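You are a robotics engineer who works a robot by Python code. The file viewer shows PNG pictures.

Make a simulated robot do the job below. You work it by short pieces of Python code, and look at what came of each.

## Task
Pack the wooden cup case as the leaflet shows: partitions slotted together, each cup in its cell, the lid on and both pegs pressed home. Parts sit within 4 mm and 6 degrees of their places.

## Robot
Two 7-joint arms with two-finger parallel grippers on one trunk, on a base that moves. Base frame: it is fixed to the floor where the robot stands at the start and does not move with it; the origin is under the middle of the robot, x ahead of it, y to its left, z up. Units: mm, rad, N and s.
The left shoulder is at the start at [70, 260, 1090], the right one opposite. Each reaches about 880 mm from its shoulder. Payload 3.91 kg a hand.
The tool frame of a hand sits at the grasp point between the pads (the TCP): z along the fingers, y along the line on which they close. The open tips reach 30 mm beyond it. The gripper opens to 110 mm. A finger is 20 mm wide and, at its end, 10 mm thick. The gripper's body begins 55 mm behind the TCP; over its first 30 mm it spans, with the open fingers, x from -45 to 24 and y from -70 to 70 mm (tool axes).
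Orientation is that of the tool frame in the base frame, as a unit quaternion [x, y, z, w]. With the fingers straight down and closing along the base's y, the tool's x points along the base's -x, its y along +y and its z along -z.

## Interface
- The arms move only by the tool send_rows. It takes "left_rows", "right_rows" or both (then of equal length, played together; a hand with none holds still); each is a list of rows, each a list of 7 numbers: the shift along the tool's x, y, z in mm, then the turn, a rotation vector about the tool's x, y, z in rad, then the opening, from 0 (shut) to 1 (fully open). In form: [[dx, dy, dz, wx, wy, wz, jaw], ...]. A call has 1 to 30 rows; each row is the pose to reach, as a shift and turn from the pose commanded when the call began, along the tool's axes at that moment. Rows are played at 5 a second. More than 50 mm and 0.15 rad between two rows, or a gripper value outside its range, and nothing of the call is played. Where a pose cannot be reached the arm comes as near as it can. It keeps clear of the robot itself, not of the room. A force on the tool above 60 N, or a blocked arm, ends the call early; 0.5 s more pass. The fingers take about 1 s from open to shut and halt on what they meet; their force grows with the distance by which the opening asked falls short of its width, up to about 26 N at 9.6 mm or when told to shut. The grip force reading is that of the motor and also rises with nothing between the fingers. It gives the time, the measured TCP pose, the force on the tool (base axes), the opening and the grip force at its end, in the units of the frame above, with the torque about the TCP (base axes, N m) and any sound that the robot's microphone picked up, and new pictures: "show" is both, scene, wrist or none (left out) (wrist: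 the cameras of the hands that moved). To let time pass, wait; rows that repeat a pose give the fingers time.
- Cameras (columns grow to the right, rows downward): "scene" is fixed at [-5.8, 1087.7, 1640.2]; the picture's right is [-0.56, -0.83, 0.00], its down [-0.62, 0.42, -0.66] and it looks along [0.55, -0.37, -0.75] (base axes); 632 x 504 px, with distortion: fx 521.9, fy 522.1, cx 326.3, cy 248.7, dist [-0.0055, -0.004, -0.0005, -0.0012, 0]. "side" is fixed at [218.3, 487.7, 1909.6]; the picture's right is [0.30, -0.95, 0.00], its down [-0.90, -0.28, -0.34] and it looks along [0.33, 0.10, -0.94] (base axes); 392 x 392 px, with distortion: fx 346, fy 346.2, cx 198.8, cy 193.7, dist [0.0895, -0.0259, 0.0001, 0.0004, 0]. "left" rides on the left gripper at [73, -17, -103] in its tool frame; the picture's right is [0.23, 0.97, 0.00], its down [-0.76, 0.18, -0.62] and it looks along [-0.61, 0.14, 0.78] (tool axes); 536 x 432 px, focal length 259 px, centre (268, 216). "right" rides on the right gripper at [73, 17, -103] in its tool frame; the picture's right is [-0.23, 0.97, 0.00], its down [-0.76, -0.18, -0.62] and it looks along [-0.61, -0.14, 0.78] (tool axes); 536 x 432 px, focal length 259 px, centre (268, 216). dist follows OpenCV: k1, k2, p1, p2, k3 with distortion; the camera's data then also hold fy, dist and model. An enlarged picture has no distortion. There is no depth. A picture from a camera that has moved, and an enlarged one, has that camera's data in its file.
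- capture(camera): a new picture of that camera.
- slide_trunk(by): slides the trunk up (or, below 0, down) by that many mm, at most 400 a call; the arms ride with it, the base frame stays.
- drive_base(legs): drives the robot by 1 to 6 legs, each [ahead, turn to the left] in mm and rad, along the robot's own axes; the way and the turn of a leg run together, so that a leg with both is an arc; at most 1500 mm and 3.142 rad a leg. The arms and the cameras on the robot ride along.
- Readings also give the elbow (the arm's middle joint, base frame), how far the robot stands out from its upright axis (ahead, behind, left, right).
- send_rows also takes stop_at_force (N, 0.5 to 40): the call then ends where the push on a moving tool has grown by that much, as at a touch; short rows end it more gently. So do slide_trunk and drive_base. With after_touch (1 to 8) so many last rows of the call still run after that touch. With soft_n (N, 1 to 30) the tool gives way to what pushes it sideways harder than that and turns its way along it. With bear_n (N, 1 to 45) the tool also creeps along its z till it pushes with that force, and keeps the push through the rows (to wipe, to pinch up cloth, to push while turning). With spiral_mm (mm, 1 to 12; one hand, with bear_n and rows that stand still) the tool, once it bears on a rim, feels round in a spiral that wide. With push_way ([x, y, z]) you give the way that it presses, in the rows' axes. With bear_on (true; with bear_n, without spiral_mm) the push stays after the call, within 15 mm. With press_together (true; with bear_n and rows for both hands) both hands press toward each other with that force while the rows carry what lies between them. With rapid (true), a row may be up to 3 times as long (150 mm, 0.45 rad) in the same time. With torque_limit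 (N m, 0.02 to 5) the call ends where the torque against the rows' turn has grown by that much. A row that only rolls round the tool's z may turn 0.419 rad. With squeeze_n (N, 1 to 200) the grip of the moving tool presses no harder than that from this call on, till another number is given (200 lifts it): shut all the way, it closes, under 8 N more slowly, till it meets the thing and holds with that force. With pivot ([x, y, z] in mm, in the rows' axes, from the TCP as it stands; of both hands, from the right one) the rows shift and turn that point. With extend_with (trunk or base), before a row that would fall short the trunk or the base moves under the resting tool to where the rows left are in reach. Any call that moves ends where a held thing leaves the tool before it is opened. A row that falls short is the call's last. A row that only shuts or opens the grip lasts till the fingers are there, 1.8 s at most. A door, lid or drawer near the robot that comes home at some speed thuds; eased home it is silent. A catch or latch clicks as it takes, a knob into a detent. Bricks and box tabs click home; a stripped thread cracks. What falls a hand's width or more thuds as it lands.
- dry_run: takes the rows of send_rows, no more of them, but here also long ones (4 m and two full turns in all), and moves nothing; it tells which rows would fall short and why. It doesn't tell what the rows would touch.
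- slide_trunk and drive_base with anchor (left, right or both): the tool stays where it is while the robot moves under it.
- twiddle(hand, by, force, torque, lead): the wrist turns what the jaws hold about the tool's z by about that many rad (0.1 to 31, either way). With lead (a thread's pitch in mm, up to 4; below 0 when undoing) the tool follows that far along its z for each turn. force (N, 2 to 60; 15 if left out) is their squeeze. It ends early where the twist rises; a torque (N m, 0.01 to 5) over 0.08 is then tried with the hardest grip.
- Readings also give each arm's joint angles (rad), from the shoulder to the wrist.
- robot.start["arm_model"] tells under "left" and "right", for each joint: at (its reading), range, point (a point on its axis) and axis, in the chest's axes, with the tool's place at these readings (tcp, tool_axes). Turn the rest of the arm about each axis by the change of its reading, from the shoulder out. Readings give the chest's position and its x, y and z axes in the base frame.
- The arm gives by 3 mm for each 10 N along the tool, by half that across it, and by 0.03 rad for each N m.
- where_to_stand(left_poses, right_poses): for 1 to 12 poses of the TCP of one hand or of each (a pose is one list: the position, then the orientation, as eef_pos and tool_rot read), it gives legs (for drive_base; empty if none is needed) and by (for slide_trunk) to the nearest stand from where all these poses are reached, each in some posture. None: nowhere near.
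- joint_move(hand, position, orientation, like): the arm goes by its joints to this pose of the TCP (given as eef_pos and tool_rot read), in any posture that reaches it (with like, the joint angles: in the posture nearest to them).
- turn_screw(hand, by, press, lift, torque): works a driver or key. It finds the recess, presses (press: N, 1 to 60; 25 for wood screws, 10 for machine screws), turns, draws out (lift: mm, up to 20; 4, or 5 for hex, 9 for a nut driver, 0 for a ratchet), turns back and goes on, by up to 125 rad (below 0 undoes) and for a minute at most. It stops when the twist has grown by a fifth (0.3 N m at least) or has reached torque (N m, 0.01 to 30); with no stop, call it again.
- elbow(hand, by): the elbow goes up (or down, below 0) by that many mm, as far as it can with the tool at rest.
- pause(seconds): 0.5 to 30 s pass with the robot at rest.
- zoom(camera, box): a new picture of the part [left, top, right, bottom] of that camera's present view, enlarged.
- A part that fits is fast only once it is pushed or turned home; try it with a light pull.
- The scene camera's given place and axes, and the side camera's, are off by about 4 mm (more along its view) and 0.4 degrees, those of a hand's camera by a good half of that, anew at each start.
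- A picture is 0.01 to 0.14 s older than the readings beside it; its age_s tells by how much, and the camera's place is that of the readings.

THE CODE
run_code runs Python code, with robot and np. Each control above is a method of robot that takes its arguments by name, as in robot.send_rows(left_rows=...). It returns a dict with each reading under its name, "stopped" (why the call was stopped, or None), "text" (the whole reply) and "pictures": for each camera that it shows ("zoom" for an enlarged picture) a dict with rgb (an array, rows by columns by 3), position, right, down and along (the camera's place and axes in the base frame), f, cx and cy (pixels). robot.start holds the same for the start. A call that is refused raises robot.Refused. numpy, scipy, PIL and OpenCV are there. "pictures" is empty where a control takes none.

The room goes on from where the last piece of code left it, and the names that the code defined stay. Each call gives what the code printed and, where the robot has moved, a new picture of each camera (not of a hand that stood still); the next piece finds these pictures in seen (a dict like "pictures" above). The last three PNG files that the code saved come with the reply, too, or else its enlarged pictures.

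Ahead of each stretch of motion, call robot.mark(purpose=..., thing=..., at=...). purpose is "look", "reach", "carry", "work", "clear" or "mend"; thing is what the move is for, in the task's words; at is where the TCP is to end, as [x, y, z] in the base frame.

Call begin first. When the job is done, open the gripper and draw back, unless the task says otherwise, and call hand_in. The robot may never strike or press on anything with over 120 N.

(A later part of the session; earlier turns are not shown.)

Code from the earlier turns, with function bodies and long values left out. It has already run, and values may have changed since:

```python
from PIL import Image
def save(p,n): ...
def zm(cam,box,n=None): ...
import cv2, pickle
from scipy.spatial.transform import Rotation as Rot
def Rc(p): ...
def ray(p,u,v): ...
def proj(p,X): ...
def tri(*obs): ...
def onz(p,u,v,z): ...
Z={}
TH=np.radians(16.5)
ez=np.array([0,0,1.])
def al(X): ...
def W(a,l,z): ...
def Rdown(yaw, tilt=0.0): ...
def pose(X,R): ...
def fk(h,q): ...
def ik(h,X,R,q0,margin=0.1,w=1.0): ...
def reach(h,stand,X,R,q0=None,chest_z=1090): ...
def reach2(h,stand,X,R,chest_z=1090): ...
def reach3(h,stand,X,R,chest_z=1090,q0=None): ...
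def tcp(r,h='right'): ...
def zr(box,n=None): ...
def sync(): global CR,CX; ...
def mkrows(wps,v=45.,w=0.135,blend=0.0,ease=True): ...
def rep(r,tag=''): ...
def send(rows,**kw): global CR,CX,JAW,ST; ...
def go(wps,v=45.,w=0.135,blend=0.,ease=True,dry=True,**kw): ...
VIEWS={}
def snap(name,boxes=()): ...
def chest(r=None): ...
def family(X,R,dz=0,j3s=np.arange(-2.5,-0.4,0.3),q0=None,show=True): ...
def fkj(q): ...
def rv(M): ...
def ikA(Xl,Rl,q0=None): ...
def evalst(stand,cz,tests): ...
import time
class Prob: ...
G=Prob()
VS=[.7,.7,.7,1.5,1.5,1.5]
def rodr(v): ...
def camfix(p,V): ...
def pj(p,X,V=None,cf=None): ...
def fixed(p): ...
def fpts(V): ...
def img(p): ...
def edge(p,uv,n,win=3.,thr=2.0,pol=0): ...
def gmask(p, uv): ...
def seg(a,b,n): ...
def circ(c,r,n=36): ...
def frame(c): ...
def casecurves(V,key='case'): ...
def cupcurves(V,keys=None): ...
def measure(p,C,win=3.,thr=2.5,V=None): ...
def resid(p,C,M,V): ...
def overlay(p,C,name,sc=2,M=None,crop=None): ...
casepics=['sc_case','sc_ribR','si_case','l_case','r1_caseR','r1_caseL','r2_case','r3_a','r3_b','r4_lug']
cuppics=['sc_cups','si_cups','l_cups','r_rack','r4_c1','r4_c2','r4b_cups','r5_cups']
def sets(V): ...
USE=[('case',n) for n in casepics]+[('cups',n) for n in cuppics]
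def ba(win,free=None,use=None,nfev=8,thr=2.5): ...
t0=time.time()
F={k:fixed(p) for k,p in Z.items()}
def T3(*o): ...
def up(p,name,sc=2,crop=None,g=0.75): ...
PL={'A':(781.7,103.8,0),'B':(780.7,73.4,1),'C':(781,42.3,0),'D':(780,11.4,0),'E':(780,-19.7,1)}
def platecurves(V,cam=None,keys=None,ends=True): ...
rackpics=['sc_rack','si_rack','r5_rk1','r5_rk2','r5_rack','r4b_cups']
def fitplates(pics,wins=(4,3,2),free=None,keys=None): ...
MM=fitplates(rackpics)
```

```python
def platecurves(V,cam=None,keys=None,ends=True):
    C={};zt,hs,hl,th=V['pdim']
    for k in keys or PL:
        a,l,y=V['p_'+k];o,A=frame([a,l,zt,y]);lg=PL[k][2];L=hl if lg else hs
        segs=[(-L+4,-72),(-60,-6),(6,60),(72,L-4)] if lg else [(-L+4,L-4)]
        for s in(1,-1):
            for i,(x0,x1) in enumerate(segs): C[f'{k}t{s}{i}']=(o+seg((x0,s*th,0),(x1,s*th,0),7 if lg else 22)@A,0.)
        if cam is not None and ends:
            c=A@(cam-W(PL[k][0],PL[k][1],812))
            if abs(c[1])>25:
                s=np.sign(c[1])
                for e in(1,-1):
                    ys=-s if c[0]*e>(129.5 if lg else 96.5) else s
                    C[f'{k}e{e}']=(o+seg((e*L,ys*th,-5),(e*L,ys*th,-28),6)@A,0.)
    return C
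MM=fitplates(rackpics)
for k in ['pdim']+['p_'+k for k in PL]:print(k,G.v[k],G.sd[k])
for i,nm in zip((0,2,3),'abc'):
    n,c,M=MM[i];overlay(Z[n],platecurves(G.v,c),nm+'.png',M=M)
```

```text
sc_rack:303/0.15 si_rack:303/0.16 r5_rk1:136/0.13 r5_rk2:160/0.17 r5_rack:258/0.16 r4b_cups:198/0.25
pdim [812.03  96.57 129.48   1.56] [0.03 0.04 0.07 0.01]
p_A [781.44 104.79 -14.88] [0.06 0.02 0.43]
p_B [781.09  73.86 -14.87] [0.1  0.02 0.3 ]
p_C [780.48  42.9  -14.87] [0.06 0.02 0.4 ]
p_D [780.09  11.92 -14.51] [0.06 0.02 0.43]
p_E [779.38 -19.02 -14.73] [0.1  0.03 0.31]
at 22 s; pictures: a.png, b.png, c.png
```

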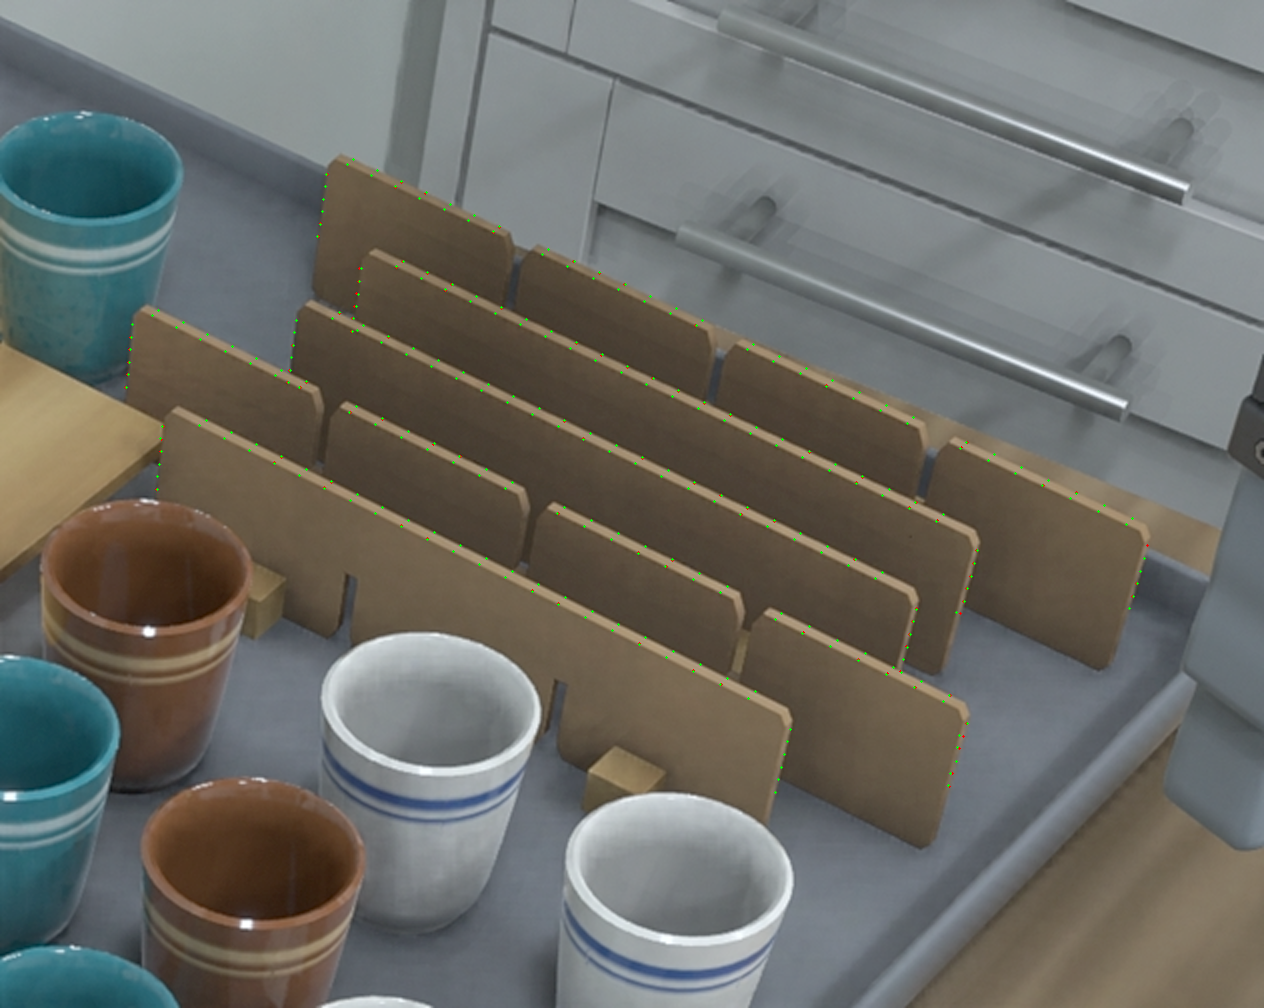

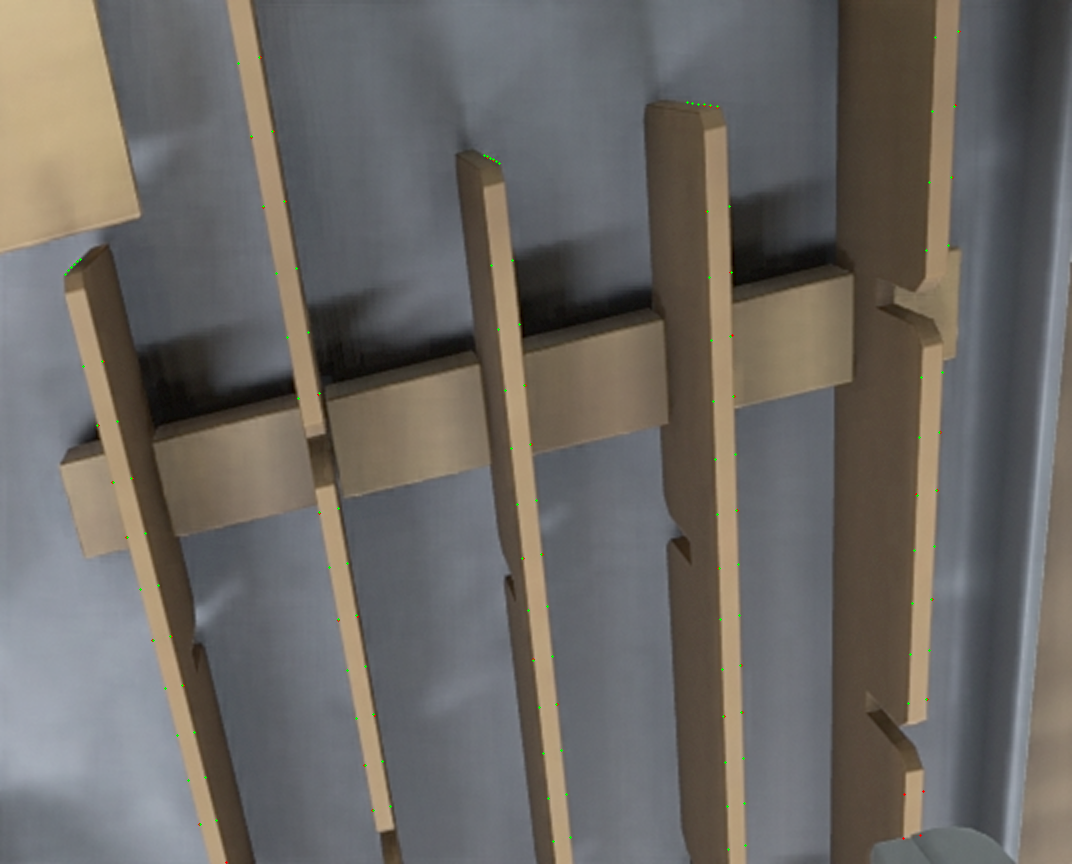

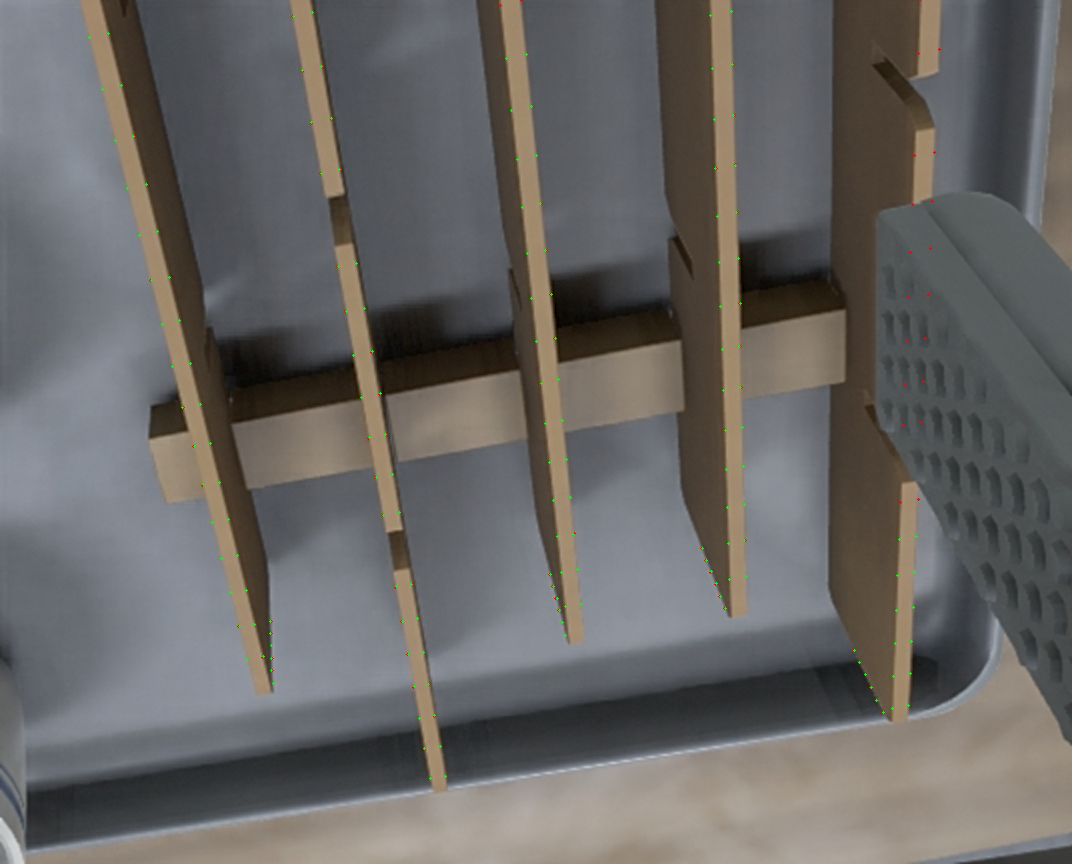

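```python
MT=np.array([73.05,17.0,-103.])
az=np.arctan2(17,73.05);el=np.arctan2(0.6235,0.7818)
Rs=[Rc(p)@p['T'][1] for p in VIEWS.values()];MR=Rot.from_matrix(np.array(Rs)).mean().as_matrix();print(MR)
def hand(p):
    # hand pose from the fitted camera pose
    d=G.v.get('v_'+p['view'],np.zeros(6));R=Rc(p);o=np.array(p['position'])+R.T@d[:3];R=rodr(d[3:]*1e-3)@R
    Rh=R.T@MR;return o-Rh@MT,Rh
for k,p in VIEWS.items():
    X,R=hand(p);print(k,'fit-read',al(X-p['T'][0]),'fit-cmd',al(X-p['C'][0]),'rot fit-read',al(1e3*rv(R@p['T'][1].T)),'fit-cmd',al(1e3*rv(R@p['C'][1].T)))
a,l,y=G.v['p_B'];RB=Rdown(TH+y*1e-3-np.pi)
robot.mark(purpose='reach',thing='long partition',at=W(a,l,817).tolist())
go([(W(a,l,880),RB,22),(W(a,l,855),RB,20,25)])
snap('r6');Z['r6_a']=zr([170,20,400,270],'a.png');Z['r6_b']=zr([210,130,370,260],'b.png')
for k in('r6_a','r6_b'):Z[k]['view']='r6'
```

```text
[[-0.23  0.97 -0.  ]
 [-0.76 -0.18 -0.62]
 [-0.61 -0.14  0.78]]
r2 fit-read [ 1.11  0.52 -0.66] fit-cmd [ 1.11  0.52 -0.66] rot fit-read [ 0.78  1.06 -0.78] fit-cmd [ 0.78  1.06 -0.78]
r3 fit-read [ 0.22 -0.14 -0.22] fit-cmd [ 1.16  1.35 -0.82] rot fit-read [-0.02 -1.11 -0.52] fit-cmd [-1.21  0.49 -4.71]
r4 fit-read [0.1  0.35 0.36] fit-cmd [ 1.15 -0.54  0.86] rot fit-read [0.97 0.47 1.09] fit-cmd [ 1.89  3.14 -1.83]
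r4b fit-read [-0.03  0.78  0.5 ] fit-cmd [-0.03  0.78  0.5 ] rot fit-read [-0.26  0.88  2.02] fit-cmd [-0.26  0.88  2.02]
r5 fit-read [-2.1  -1.32  1.02] fit-cmd [-1.73  0.43  0.82] rot fit-read [ 1.55  0.07 -1.74] fit-cmd [-0.72 -1.62  5.39]
 t 23.6 stop None alz [780.42  73.89 854.1 ] err [-0.65 -0.16 -0.9 ] rot mrad [0.   0.   1.64] F [-0.4, 0.1, -0.2] Tq [0.0, 0.03, 0.0] w 20.8 0.0 q [ 1.64  1.31 -2.17  1.53 -1.03  0.04 -0.98]
    ["right joints allow a turn about the tool's z of: [4.014, -2.094]"]
cam in tool [  72.68   16.75 -104.5 ] in cmd [  72.04   16.6  -103.6 ]
at 24 s; pictures: scene, right, side, a.png, b.png
```

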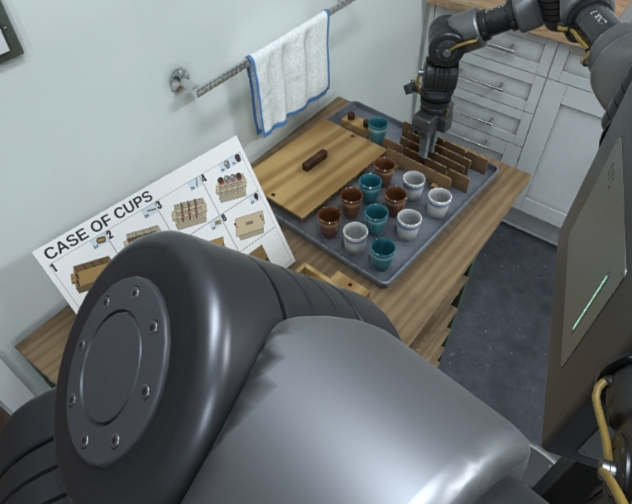

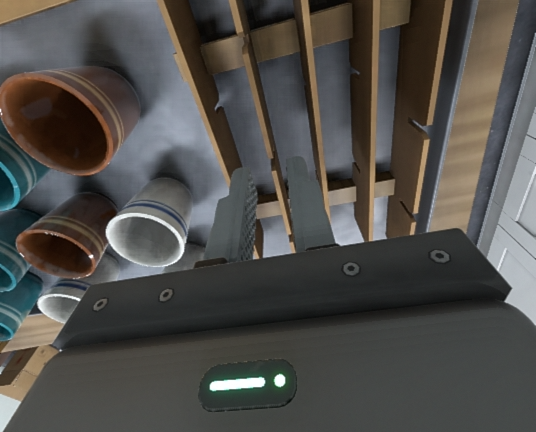

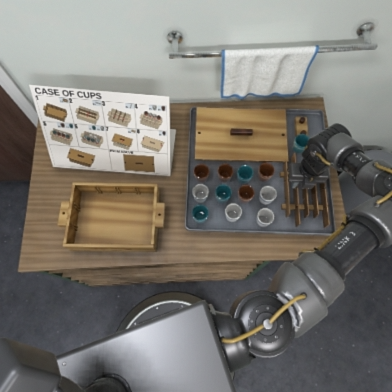

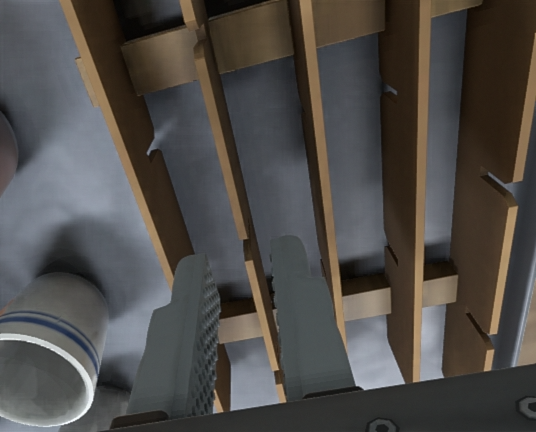

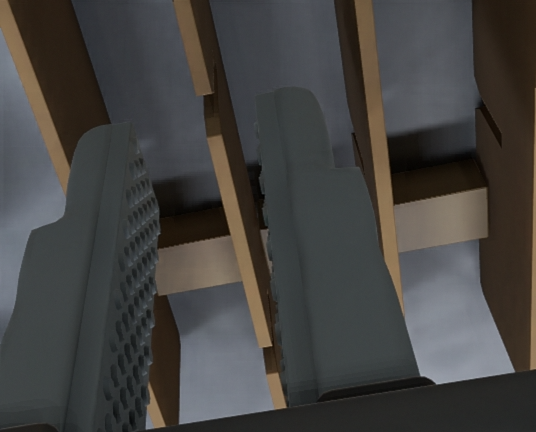

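```python
Z['r6_cups']=zr([0,50,230,300]);Z['r6_cups']['view']='r6'
def fpoly(w):
    # gripper outline in the hand picture for an opening w (mm)
    k=(110-w)/90.
    Lp=np.array([(100,270),(130,215),(163,178),(182,178),(194,205),(170,268)])*(1-k)+np.array([(190,262),(214,198),(230,165),(250,165),(260,195),(256,262)])*k
    Rp=np.array([(400,232),(362,175),(362,138),(388,135),(425,160),(475,220)])*(1-k)+np.array([(292,252),(285,185),(284,155),(305,153),(322,178),(338,244)])*k
    return [(0,440),(50,345),(72,280)]+Lp.tolist()+Rp.tolist()+[(460,224),(508,232),(540,330),(540,440)]
for k in('r6_a','r6_b','r6_cups'):Z[k]['poly']=fpoly(20)
G.add('v_r6',np.zeros(6),VS)
def sets(V):
    return {'case':casecurves(V),'cups':cupcurves(V),'plates':platecurves(V)}
USE+= [('plates',n) for n in rackpics]
U6=[('plates','r6_a'),('cups','r6_cups')]
for w_ in (5,3): ba(w_,free=['v_r6'],use=U6)
print(G.v['v_r6'])
USE+=U6
for w_ in (2.5,2): MM=ba(w_,nfev=6)
for k in G.v:
    if k[0] not in 'P' and not k.startswith('c_'):print(k,G.v[k],G.sd[k])
def fingercurves(p,w):
    X,R=hand(p);C={}
    for s in(1,-1):
        y=s*w/2
        C['f%d'%s]=(X+np.vstack([seg((10,y,-25),(10,y,30),14),seg((10,y,30),(-10,y,30),8),seg((10,y,30),(10,y+s*10,30),5),seg((10,y+s*10,30),(10,y+s*10,0),8)])@R.T,0)
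    return C
overlay(Z['r6_b'],{**fingercurves(VIEWS['r6'],20.8),**platecurves(G.v)},'a.png')
overlay(Z['r3_case'],fingercurves(VIEWS['r3'],109.7),'b.png',crop=(0,200,536,432))
for k,p in VIEWS.items():
    X,R=hand(p);print(k,'fit-read',al(X-p['T'][0]),'fit-cmd',al(X-p['C'][0]),'rot fit-read',al(1e3*rv(R@p['T'][1].T)),'fit-cmd',al(1e3*rv(R@p['C'][1].T)))
```

```text
r6_a:115/0.12 r6_cups:185/0.61
r6_a:123/0.14 r6_cups:189/0.62
[-0.81  0.78  0.88 -0.68 -0.5  -0.18]
sc_case:281/0.13 sc_ribR:81/0.19 si_case:284/0.19 l_case:136/0.23 r1_caseR:130/0.20 r1_caseL:123/0.19 r2_case:267/0.18 r3_a:137/0.32 r3_b:84/0.15 r4_lug:60/0.33 sc_cups:593/0.41 si_cups:593/0.29 l_cups:374/0.26 r_rack:253/0.31 r4_c1:325/0.34 r4_c2:329/0.32 r4b_cups:474/0.38 r5_cups:463/0.39 sc_rack:240/0.11 si_rack:244/0.13 r5_rk1:118/0.12 r5_rk2:136/0.14 r5_rack:214/0.13 r4b_cups:137/0.25 r6_a:124/0.13 r6_cups:187/0.60
sc_case:281/0.12 sc_ribR:81/0.19 si_case:284/0.18 l_case:135/0.23 r1_caseR:130/0.21 r1_caseL:122/0.19 r2_case:267/0.18 r3_a:137/0.31 r3_b:84/0.15 r4_lug:60/0.34 sc_cups:590/0.41 si_cups:592/0.29 l_cups:372/0.26 r_rack:252/0.33 r4_c1:327/0.34 r4_c2:324/0.30 r4b_cups:474/0.38 r5_cups:461/0.38 sc_rack:244/0.10 si_rack:244/0.15 r5_rk1:118/0.14 r5_rk2:136/0.14 r5_rack:217/0.14 r4b_cups:146/0.22 r6_a:125/0.11 r6_cups:186/0.58
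cam_scene [-0.29 -5.78  0.93  0.93  0.76  2.75] [0.8  1.15 1.42 0.45 0.69 0.72]
cam_side [-0.51 -4.67 -1.1   1.25 -5.96 -1.21] [1.   1.47 1.61 1.22 0.8  0.85]
cam_left [ 0.75 -2.24  3.31 -5.56 -0.3  -0.23] [0.63 1.04 1.22 1.03 1.16 0.73]
cam_right [-1.72 -2.31 -4.24  3.62  1.32  1.87] [0.37 0.98 1.22 0.67 0.82 0.88]
v_r0 [-0.06  0.37  0.1   0.54 -0.1  -0.75] [0.6  0.61 0.59 1.07 0.96 0.96]
v_r1 [-0.1  -0.14 -0.5   0.53  0.03  0.78] [0.54 0.5  0.41 0.94 0.95 0.72]
v_r2 [-0.08 -0.04 -0.15  0.15  0.54  0.23] [0.56 0.52 0.43 1.02 1.   0.77]
v_r3 [ 0.73 -0.43  0.47 -0.8  -1.63 -0.05] [0.49 0.44 0.36 0.95 0.94 0.9 ]
v_r4 [-0.08 -0.08 -0.19  0.05  0.23  0.08] [0.38 0.38 0.31 0.89 0.8  0.67]
v_r4b [-0.74  0.56 -0.84  0.76 -0.54 -0.05] [0.45 0.44 0.34 1.   0.92 0.74]
v_r5 [ 0.62 -0.86  0.28 -0.25  1.61  0.33] [0.41 0.41 0.34 0.87 0.72 0.65]
case [666.46 684.5  836.9   -1.33] [0.39 0.41 1.51 0.9 ]
cdim [106.31 139.24  97.59 130.56   0.48 152.4    4.24  39.85 165.28] [0.11 0.13 0.1  0.12 0.07 0.14 0.03 0.06 0.15]
cup [ 25.57   1.37 825.87] [0.02 0.01 1.52]
pdim [811.71  96.5  129.5    1.56] [1.52 1.   1.   0.01]
p_A [781.7  104.45 -14.7 ] [3.   0.39 1.08]
p_B [780.69  73.5  -14.92] [3.   0.4  0.99]
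p_C [781.02  42.51 -15.13] [3.   0.42 1.09]
p_D [780.01  11.52 -15.06] [3.   0.44 1.08]
p_E [780.   -19.5  -15.04] [3.   0.47 1.03]
v_r6 [-0.41  0.43  0.66 -0.58 -0.01 -0.35] [0.4  0.41 0.34 0.99 0.8  0.78]
r2 fit-read [ 1.08  0.42 -0.59] fit-cmd [ 1.08  0.42 -0.59] rot fit-read [ 0.56  0.94 -0.73] fit-cmd [ 0.56  0.94 -0.73]
r3 fit-read [ 0.32 -0.07 -0.22] fit-cmd [ 1.26  1.43 -0.82] rot fit-read [-0.31 -1.07 -0.4 ] fit-cmd [-1.5   0.53 -4.58]
r4 fit-read [0.35 0.29 0.34] fit-cmd [ 1.4  -0.61  0.84] rot fit-read [0.85 0.63 1.21] fit-cmd [ 1.77  3.3  -1.71]
r4b fit-read [0.14 0.78 0.56] fit-cmd [0.14 0.78 0.56] rot fit-read [-0.63  0.72  2.21] fit-cmd [-0.63  0.72  2.21]
r5 fit-read [-1.85 -1.69  1.18] fit-cmd [-1.48  0.06  0.98] rot fit-read [ 1.35 -0.37 -2.02] fit-cmd [-0.92 -2.06  5.11]
r6 fit-read [-1.01  0.78  1.26] fit-cmd [-1.68  0.82  0.36] rot fit-read [-0.91  0.31 -0.47] fit-cmd [-0.91  0.31  1.17]
at 24 s; pictures: a.png, b.png
```

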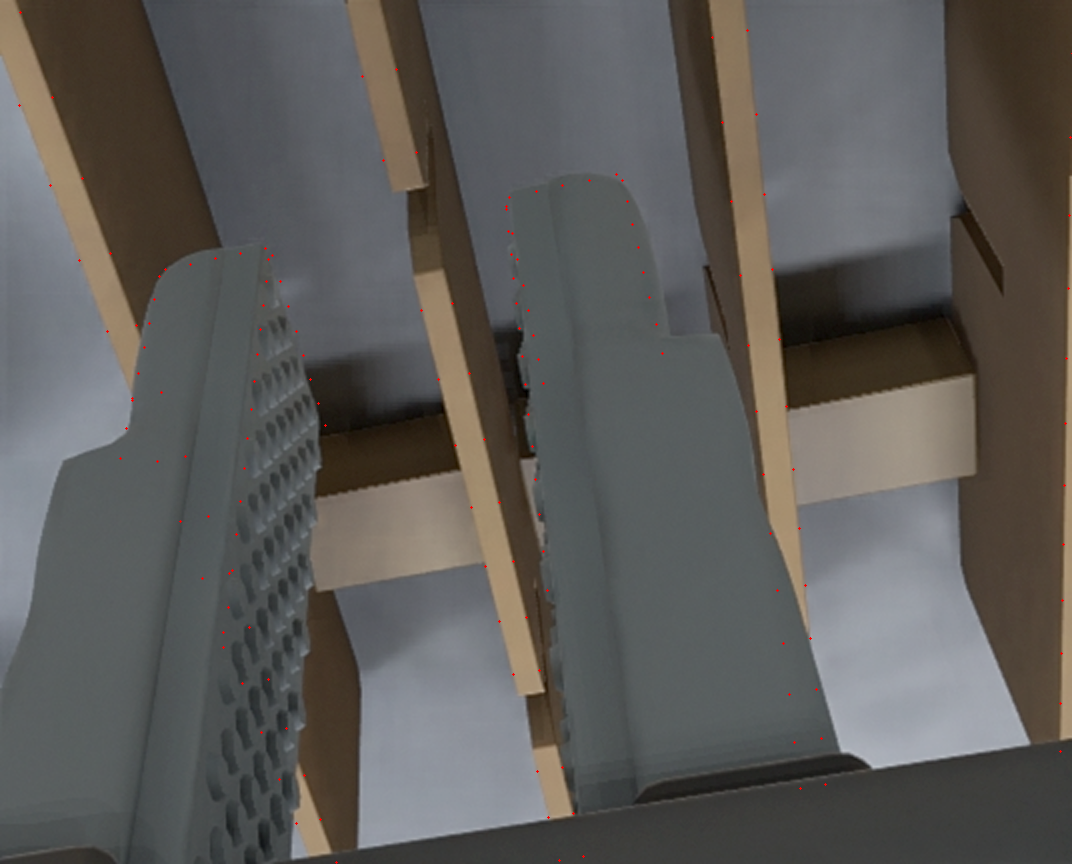

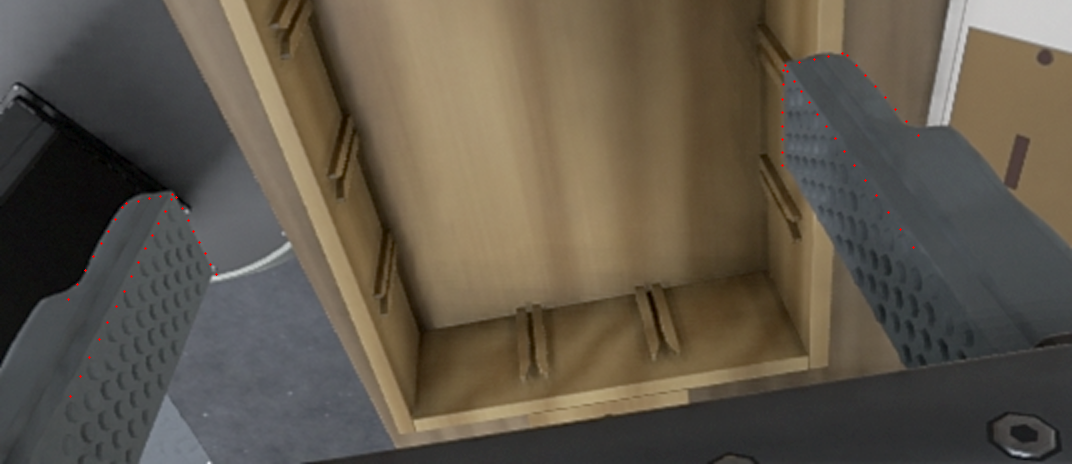

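```python
MM=fitplates(rackpics+['r6_a'],wins=(3,2))
for k in PL:print(k,G.v['p_'+k])
a,l,y=G.v['p_B']
def hold(n,jaw): return [[0,0,0,0,0,0,jaw/110.]]*n
off=hand(VIEWS['r6'])[0]-CX;off[2]=0
Xg=W(a,l,818)-0.8*off
go([(Xg,RB,16)],v=18)
send(hold(1,0))
snap('r7');Z['r7_a']=zr([170,0,400,270],'a.png');Z['r7_a']['view']='r7'
```

```text
sc_rack:303/0.13 si_rack:303/0.15 r5_rk1:136/0.13 r5_rk2:160/0.16 r5_rack:258/0.16 r4b_cups:198/0.24 r6_a:131/0.14
A [781.64 104.46 -14.97]
B [781.34  73.49 -14.97]
C [780.7   42.51 -14.93]
D [780.29  11.5  -14.75]
E [779.66 -19.5  -15.15]
 t 24.8 stop None alz [784.32  73.67 818.4 ] err [1.33 1.27 0.4 ] rot mrad [0.   0.   1.64] F [0.4, 0.1, -0.6] Tq [0.01, 0.02, 0.0] w 16.4 0.0 q [ 1.49  1.26 -2.13  1.45 -0.94  0.05 -1.  ]
    ["right joints allow a turn about the tool's z of: [4.014, -2.094]"]
 t 25.6 stop None alz [784.4   73.23 818.3 ] err [1.53 0.87 0.3 ] rot mrad [0.   0.   1.64] F [0.1, 0.7, -0.5] Tq [-0.01, 0.0, 0.01] w 2.3 26.1 q [ 1.49  1.26 -2.13  1.45 -0.94  0.05 -1.  ]
    ["right joints allow a turn about the tool's z of: [4.014, -2.094]"]
cam in tool [  71.28   16.56 -103.4 ] in cmd [  73.02   16.02 -103.7 ]
at 26 s; pictures: scene, right, side, a.png
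```

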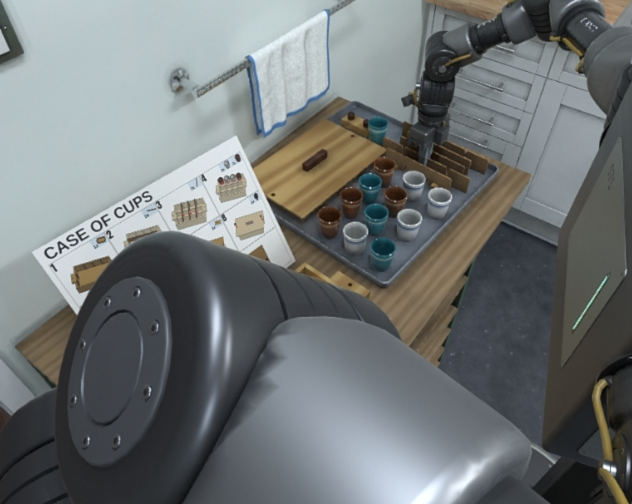

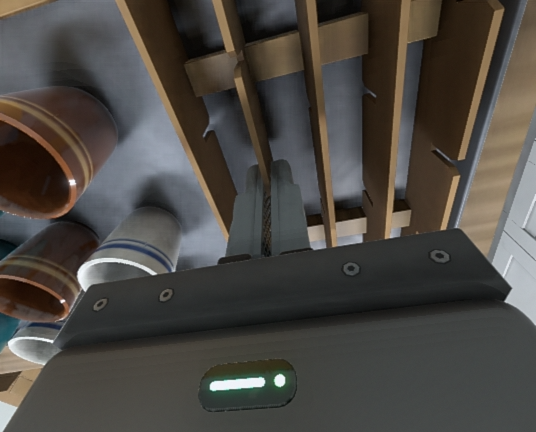

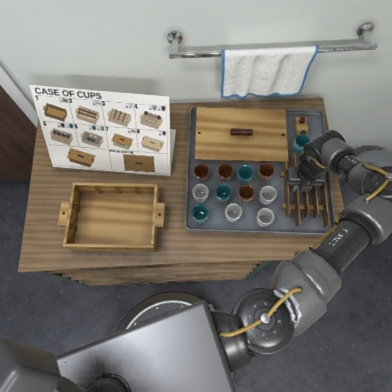

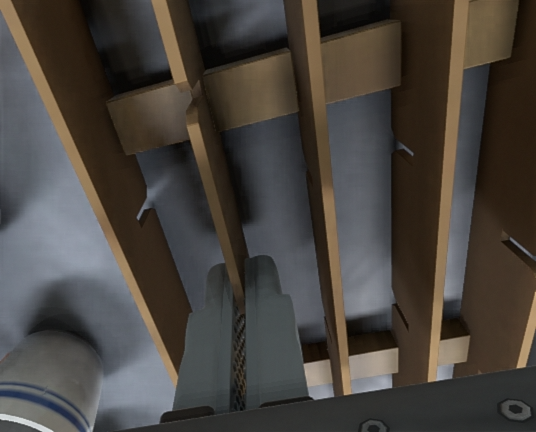

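```python
def newview(name,boxes,w,save_=None):
    snap(name);G.add('v_'+name,np.zeros(6),VS);ns=[]
    for i,b in enumerate(boxes):
        n=f'{name}_{i}';Z[n]=zr(b);Z[n]['view']=name;Z[n]['poly']=fpoly(w);ns.append(n)
    return ns
def showhand(name):
    p=VIEWS[name];X,R=hand(p)
    print(name,'hand',al(X),'fit-read',al(X-p['T'][0]),'fit-cmd',al(X-p['C'][0]),'rot fit-read',al(1e3*rv(R@p['T'][1].T)),'fit-cmd',al(1e3*rv(R@p['C'][1].T)))
    return X,R
Z['r7_c']=zr([0,70,220,300]);Z['r7_c']['view']='r7'
for k in('r7_a','r7_c'):Z[k]['poly']=fpoly(3)
G.add('v_r7',np.zeros(6),VS)
for w_ in (6,4,3): MM=ba(w_,free=['v_r7'],use=[('plates','r7_a'),('cups','r7_c')])
X7,R7=showhand('r7')
a,l,y=G.v['p_B'];o,A=frame([a,l,G.v['pdim'][0],y])
INH=R7.T@(o-X7);print('plate top centre in tool',INH,'axis',R7.T@A[0])
overlay(Z['r7_a'],{**platecurves(G.v),'n':(o+np.array([[x,s*1.5,0] for x in(61.5,70.5) for s in(1,-1)])@A,0)},'a.png')
co,CA=frame(G.v['case']);RC90=Rdown(TH+G.v['case'][3]*1e-3-np.pi/2)
Xp=co+33*CA[0];Xp=Xp-RC90@np.array([INH[0],0,0]);Xp[2]=905
robot.mark(purpose='carry',thing='long partition',at=[float(Xp[0]),float(Xp[1]),826.])
X0=CX.copy()
go([(X0+ez*30,CR,None,15),(X0+ez*100,CR,None,35),(np.r_[Xp[:2],925],RC90,None),(Xp,RC90,None,25)],blend=0.9)
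ns=newview('r8',[[130,0,450,265],[200,130,400,270]],3);save(Z[ns[0]],'b.png')
```

```text
r7_a:90/0.32 r7_c:55/0.83
r7_a:100/0.29 r7_c:57/1.05
r7_a:100/0.29 r7_c:55/0.96
r7 hand [782.87  72.82 819.34] fit-read [-1.53 -0.41  1.04] fit-cmd [ 0.19 -0.01  1.34] rot fit-read [-1.02  0.27 -1.07] fit-cmd [-1.02  0.27  0.57]
plate top centre in tool [-1.53 -0.65  7.63] axis [ 1.  0. -0.]
 t 30.2 stop None alz [696.43 687.1  902.8 ] err [-3.22  0.2  -2.2 ] rot mrad [-4.   -2.01 -2.85] F [0.1, 0.0, -0.4] Tq [-0.02, 0.03, 0.0] w 2.2 25.6 q [ 1.62 -0.05 -1.98  1.36 -1.19  0.13 -1.36]
    ["right joints allow a turn about the tool's z of: [4.363, -1.92]"]
cam in tool [  73.53   17.49 -103.11] in cmd [  75.04   14.59 -100.6 ]
at 30 s; pictures: scene, right, side, a.png, b.png
```

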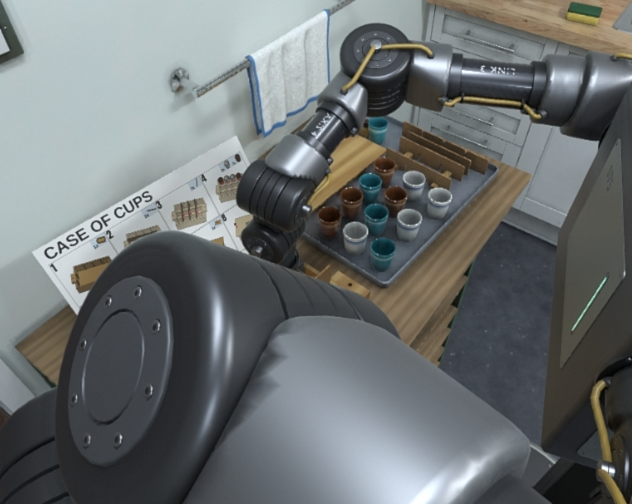

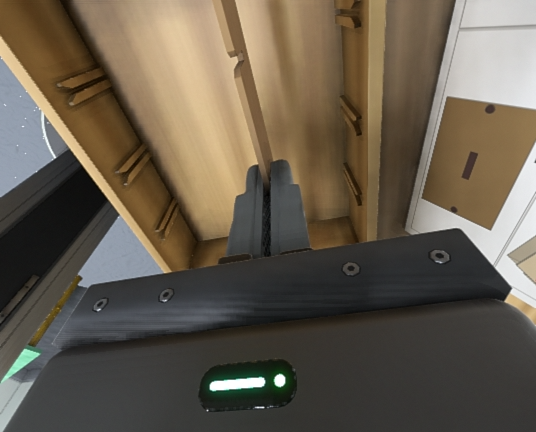

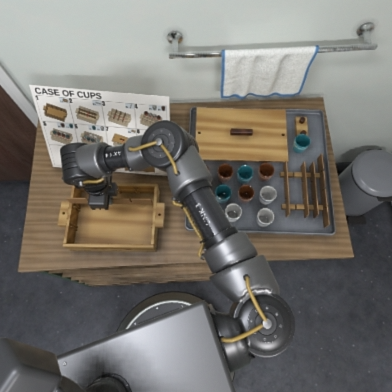

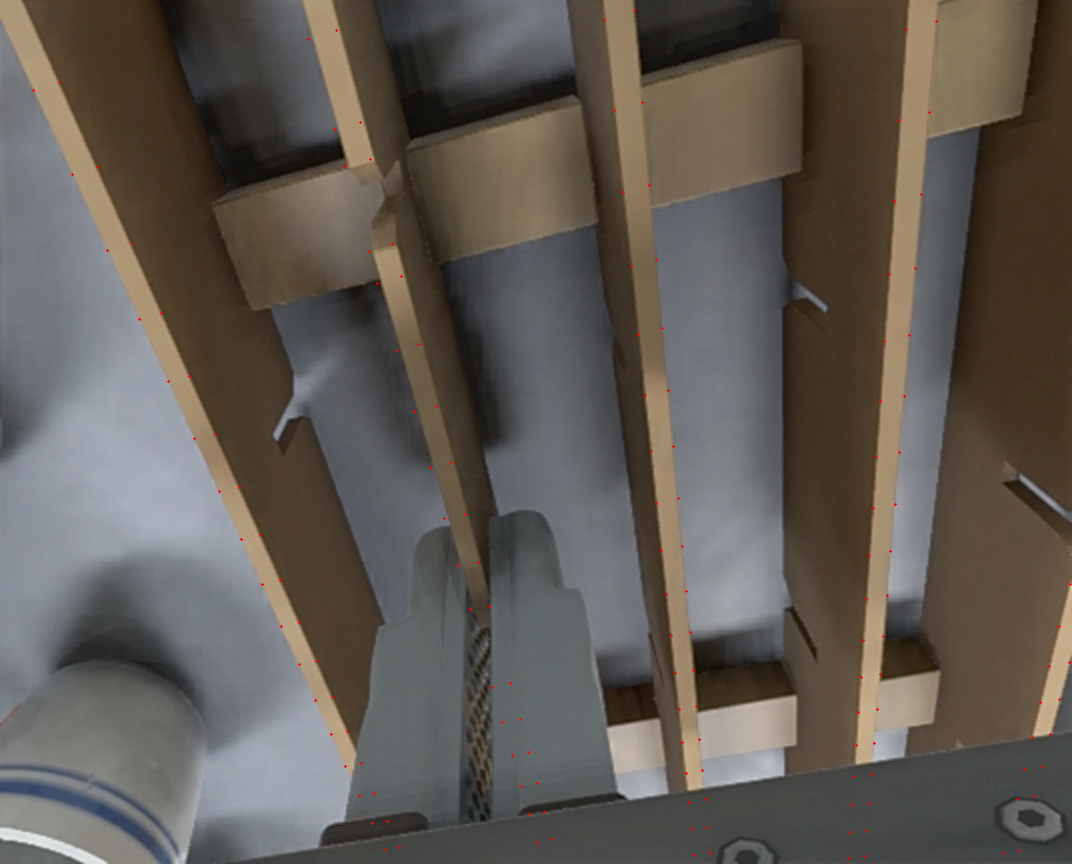

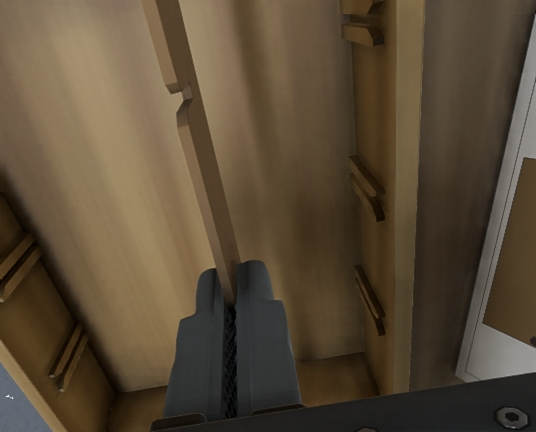

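```python
G.add('rib',[2.1,6.3,4.0,-65.],[0.5,1,1,5])
def ribcurves(V,cam,key='case',zlo=-58,zhi=-22,floor=False):
    o,A=frame(V[key]);Wi,Li=V['cdim'][2:4];g,wo,d,zf=V['rib'];C={};c=A@(cam-W(666.4,684.5,837))
    for s in(1,-1):
        if s*c[0]<85:
            for x in(-66,0,66):
                for t in(1,-1):
                    for nm,e in(('g',g),('w',wo)): C[f'rl{s}{x}{t}{nm}']=seg((s*(Wi-d),x+t*e,zlo),(s*(Wi-d),x+t*e,zhi),6)
            if floor:
                for x in(-99,-33,33,99): C[f'fl{s}{x}']=seg((s*Wi,x-22,zf),(s*Wi,x+22,zf),6)
        if s*c[1]<118:
            for x in(-33,33):
                for t in(1,-1):
                    for nm,e in(('g',g),('w',wo)): C[f'rs{s}{x}{t}{nm}']=seg((x+t*e,s*(Li-d),zlo),(x+t*e,s*(Li-d),zhi),6)
            if floor:
                for x in(-66,0,66): C[f'fs{s}{x}']=seg((x-22,s*Li,zf),(x+22,s*Li,zf),6)
    return {k:(o+v@A,0.) for k,v in C.items()}
def fitgen(items,free,wins=(3,2),thr=2.0,nfev=8,sig=0.7):
    # items: (picture name, fn(V,cam)->curves)
    for w_ in wins:
        MM=[(n,fn,camfix(Z[n],G.v)[0]) for n,fn in items]
        MM=[(n,fn,c,measure(Z[n],fn(G.v,c),w_,thr)) for n,fn,c in MM]
        G.solve(lambda V:np.concatenate([resid(Z[n],fn(V,c),M,V) for n,fn,c,M in MM])/sig,free=free,loss='cauchy',nfev=nfev)
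    print(' '.join('%s:%d/%.2f'%(n,len(r),np.median(np.abs(r))) for n,fn,c,M in MM for r in [resid(Z[n],fn(G.v,c),M,G.v)] if len(r)))
    return MM
def show(MM,i,name,**kw):
    n,fn,c,M=MM[i];overlay(Z[n],fn(G.v,c),name,M=M,**kw)
rf=lambda V,c:ribcurves(V,c,floor=True)
MM=fitgen([(n,rf) for n in('sc_ribR','sc_ribF','l_rib','r3_b','r1_caseR')],['rib'],wins=(4,3,2),thr=1.5)
print(G.v['rib'],G.sd['rib'])
show(MM,0,'a.png');show(MM,2,'b.png');show(MM,3,'c.png')
```

```text
sc_ribR:63/0.29 sc_ribF:92/0.13 l_rib:84/0.76 r3_b:188/0.38 r1_caseR:129/0.10
[  1.89   7.08   4.1  -68.78] [0.03 0.03 0.02 0.05]
at 30 s; pictures: a.png, b.png, c.png
```

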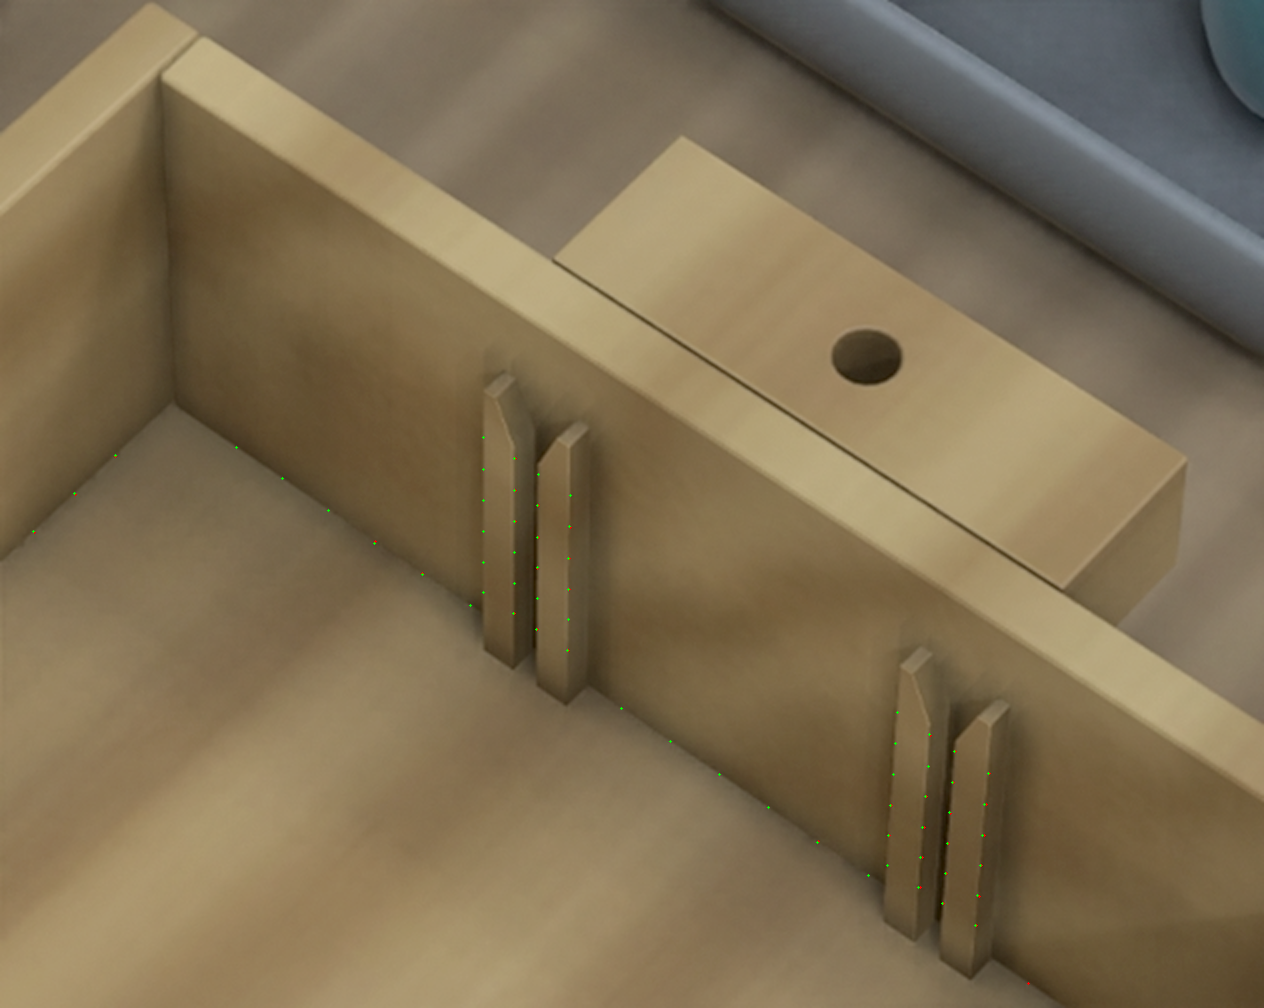

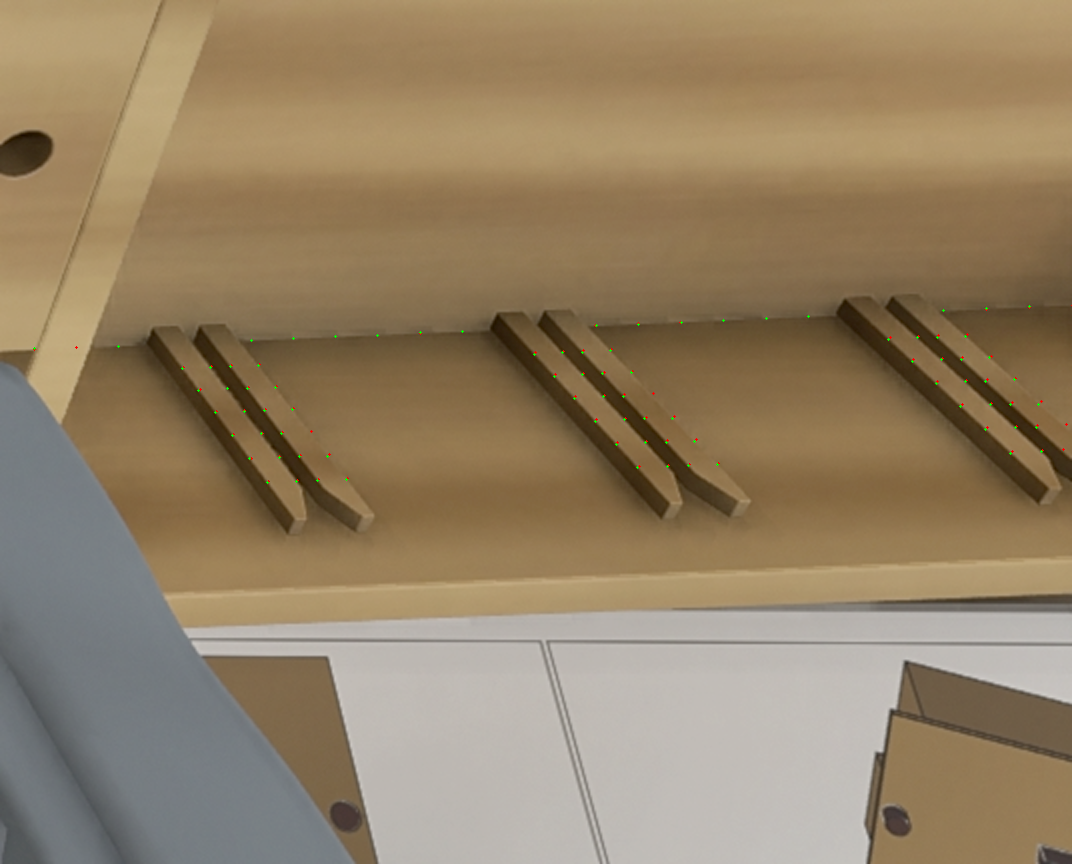

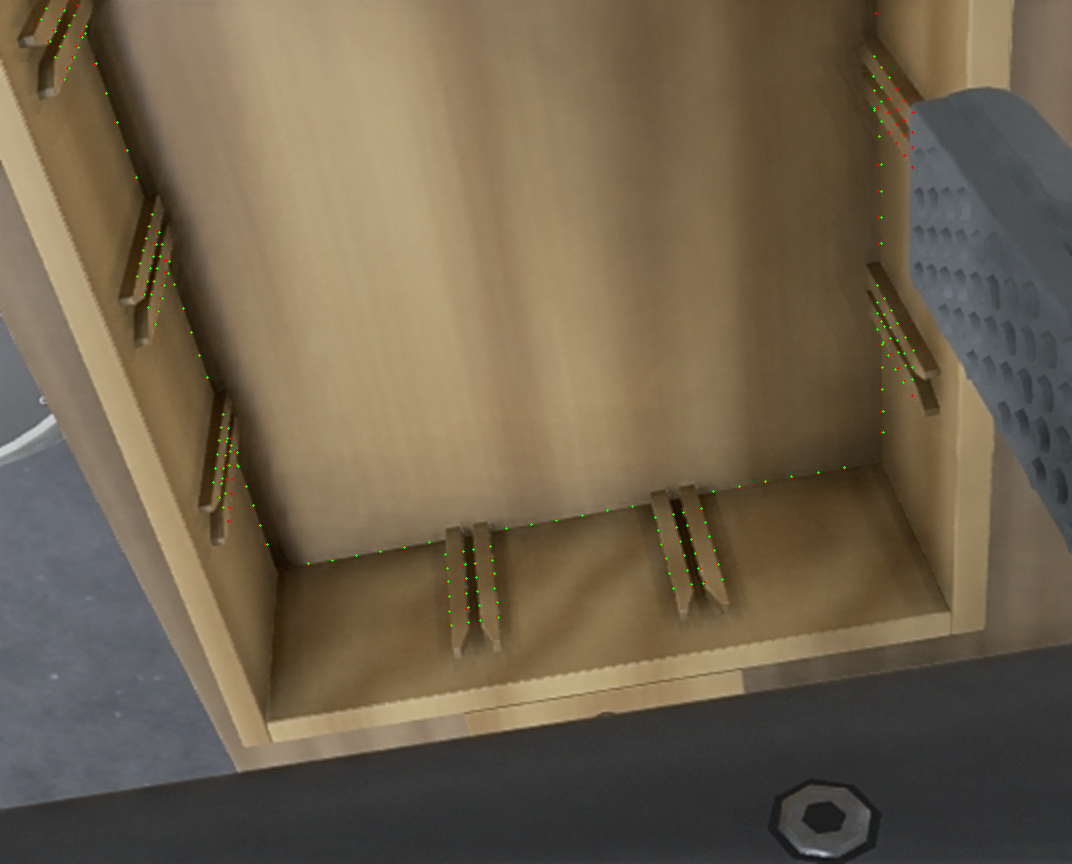

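```python
Z['r8_2']=zr([0,0,220,200]);Z['r8_2']['view']='r8';Z['r8_2']['poly']=fpoly(3)
cf=lambda V,c:{**casecurves(V),**ribcurves(V,c,floor=True)}
MM=fitgen([(n,cf) for n in('r8_0','r8_1','r8_2')],['v_r8'],wins=(4,3,2))
print(G.v['v_r8'],G.sd['v_r8']);X8,R8=showhand('r8')
show(MM,0,'a.png');show(MM,2,'b.png')
# plate in hand
G.add('inh',[-1.8,0,7.6,0,0],[1,0.3,1,20,20])
def inhand(V,p,lg):
    X,R=hand(p);d=V['inh'];Rp=R@rodr(np.array([0,d[3],d[4]])*1e-3);o=X+R@d[:3];C={}
    for s in(1,-1):
        for i,(x0,x1) in enumerate([(14,60),(72,100)] if lg else [(14,92)]):
            C[f't{s}{i}']=(o+seg((x0,s*1.5,0),(x1,s*1.5,0),12)@Rp.T,0.)
    for i,(x0,x1) in enumerate([(24,100)] if lg else [(40,90)]):
        C[f'b{i}']=(o+seg((x0,1.5,48),(x1,1.5,48),12)@Rp.T,0.)
    if lg:
        C['n1']=(o+seg((70.1,-1.2,0),(70.1,1.2,0),3)@Rp.T,0.);C['n2']=(o+seg((61.9,-1.2,0),(61.9,1.2,0),3)@Rp.T,0.)
    return C
Z['r8_3']=zr([185,0,315,180]);Z['r8_3'].update(view='r8',poly=fpoly(3))
MM=fitgen([('r8_3',lambda V,c:inhand(V,VIEWS['r8'],1))],['inh'],wins=(4,3,2));print(G.v['inh'],G.sd['inh']);show(MM,0,'c.png')
```

```text
r8_0:194/0.22 r8_1:72/0.33 r8_2:89/0.22
[1.01 0.9  0.02 2.8  1.35 1.69] [0.2  0.19 0.08 0.74 0.73 0.51]
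r8 hand [697.63 686.55 903.53] fit-read [ 1.21 -0.55  0.73] fit-cmd [-1.82  0.55 -1.47] rot fit-read [-0.35  3.71  3.68] fit-cmd [-4.76  2.91  0.84]
r8_3:46/0.33
[-2.05 -0.28  7.46 -6.19  0.52] [ 0.14  0.12  0.78 14.26  2.3 ]
at 30 s; pictures: a.png, b.png, c.png
```

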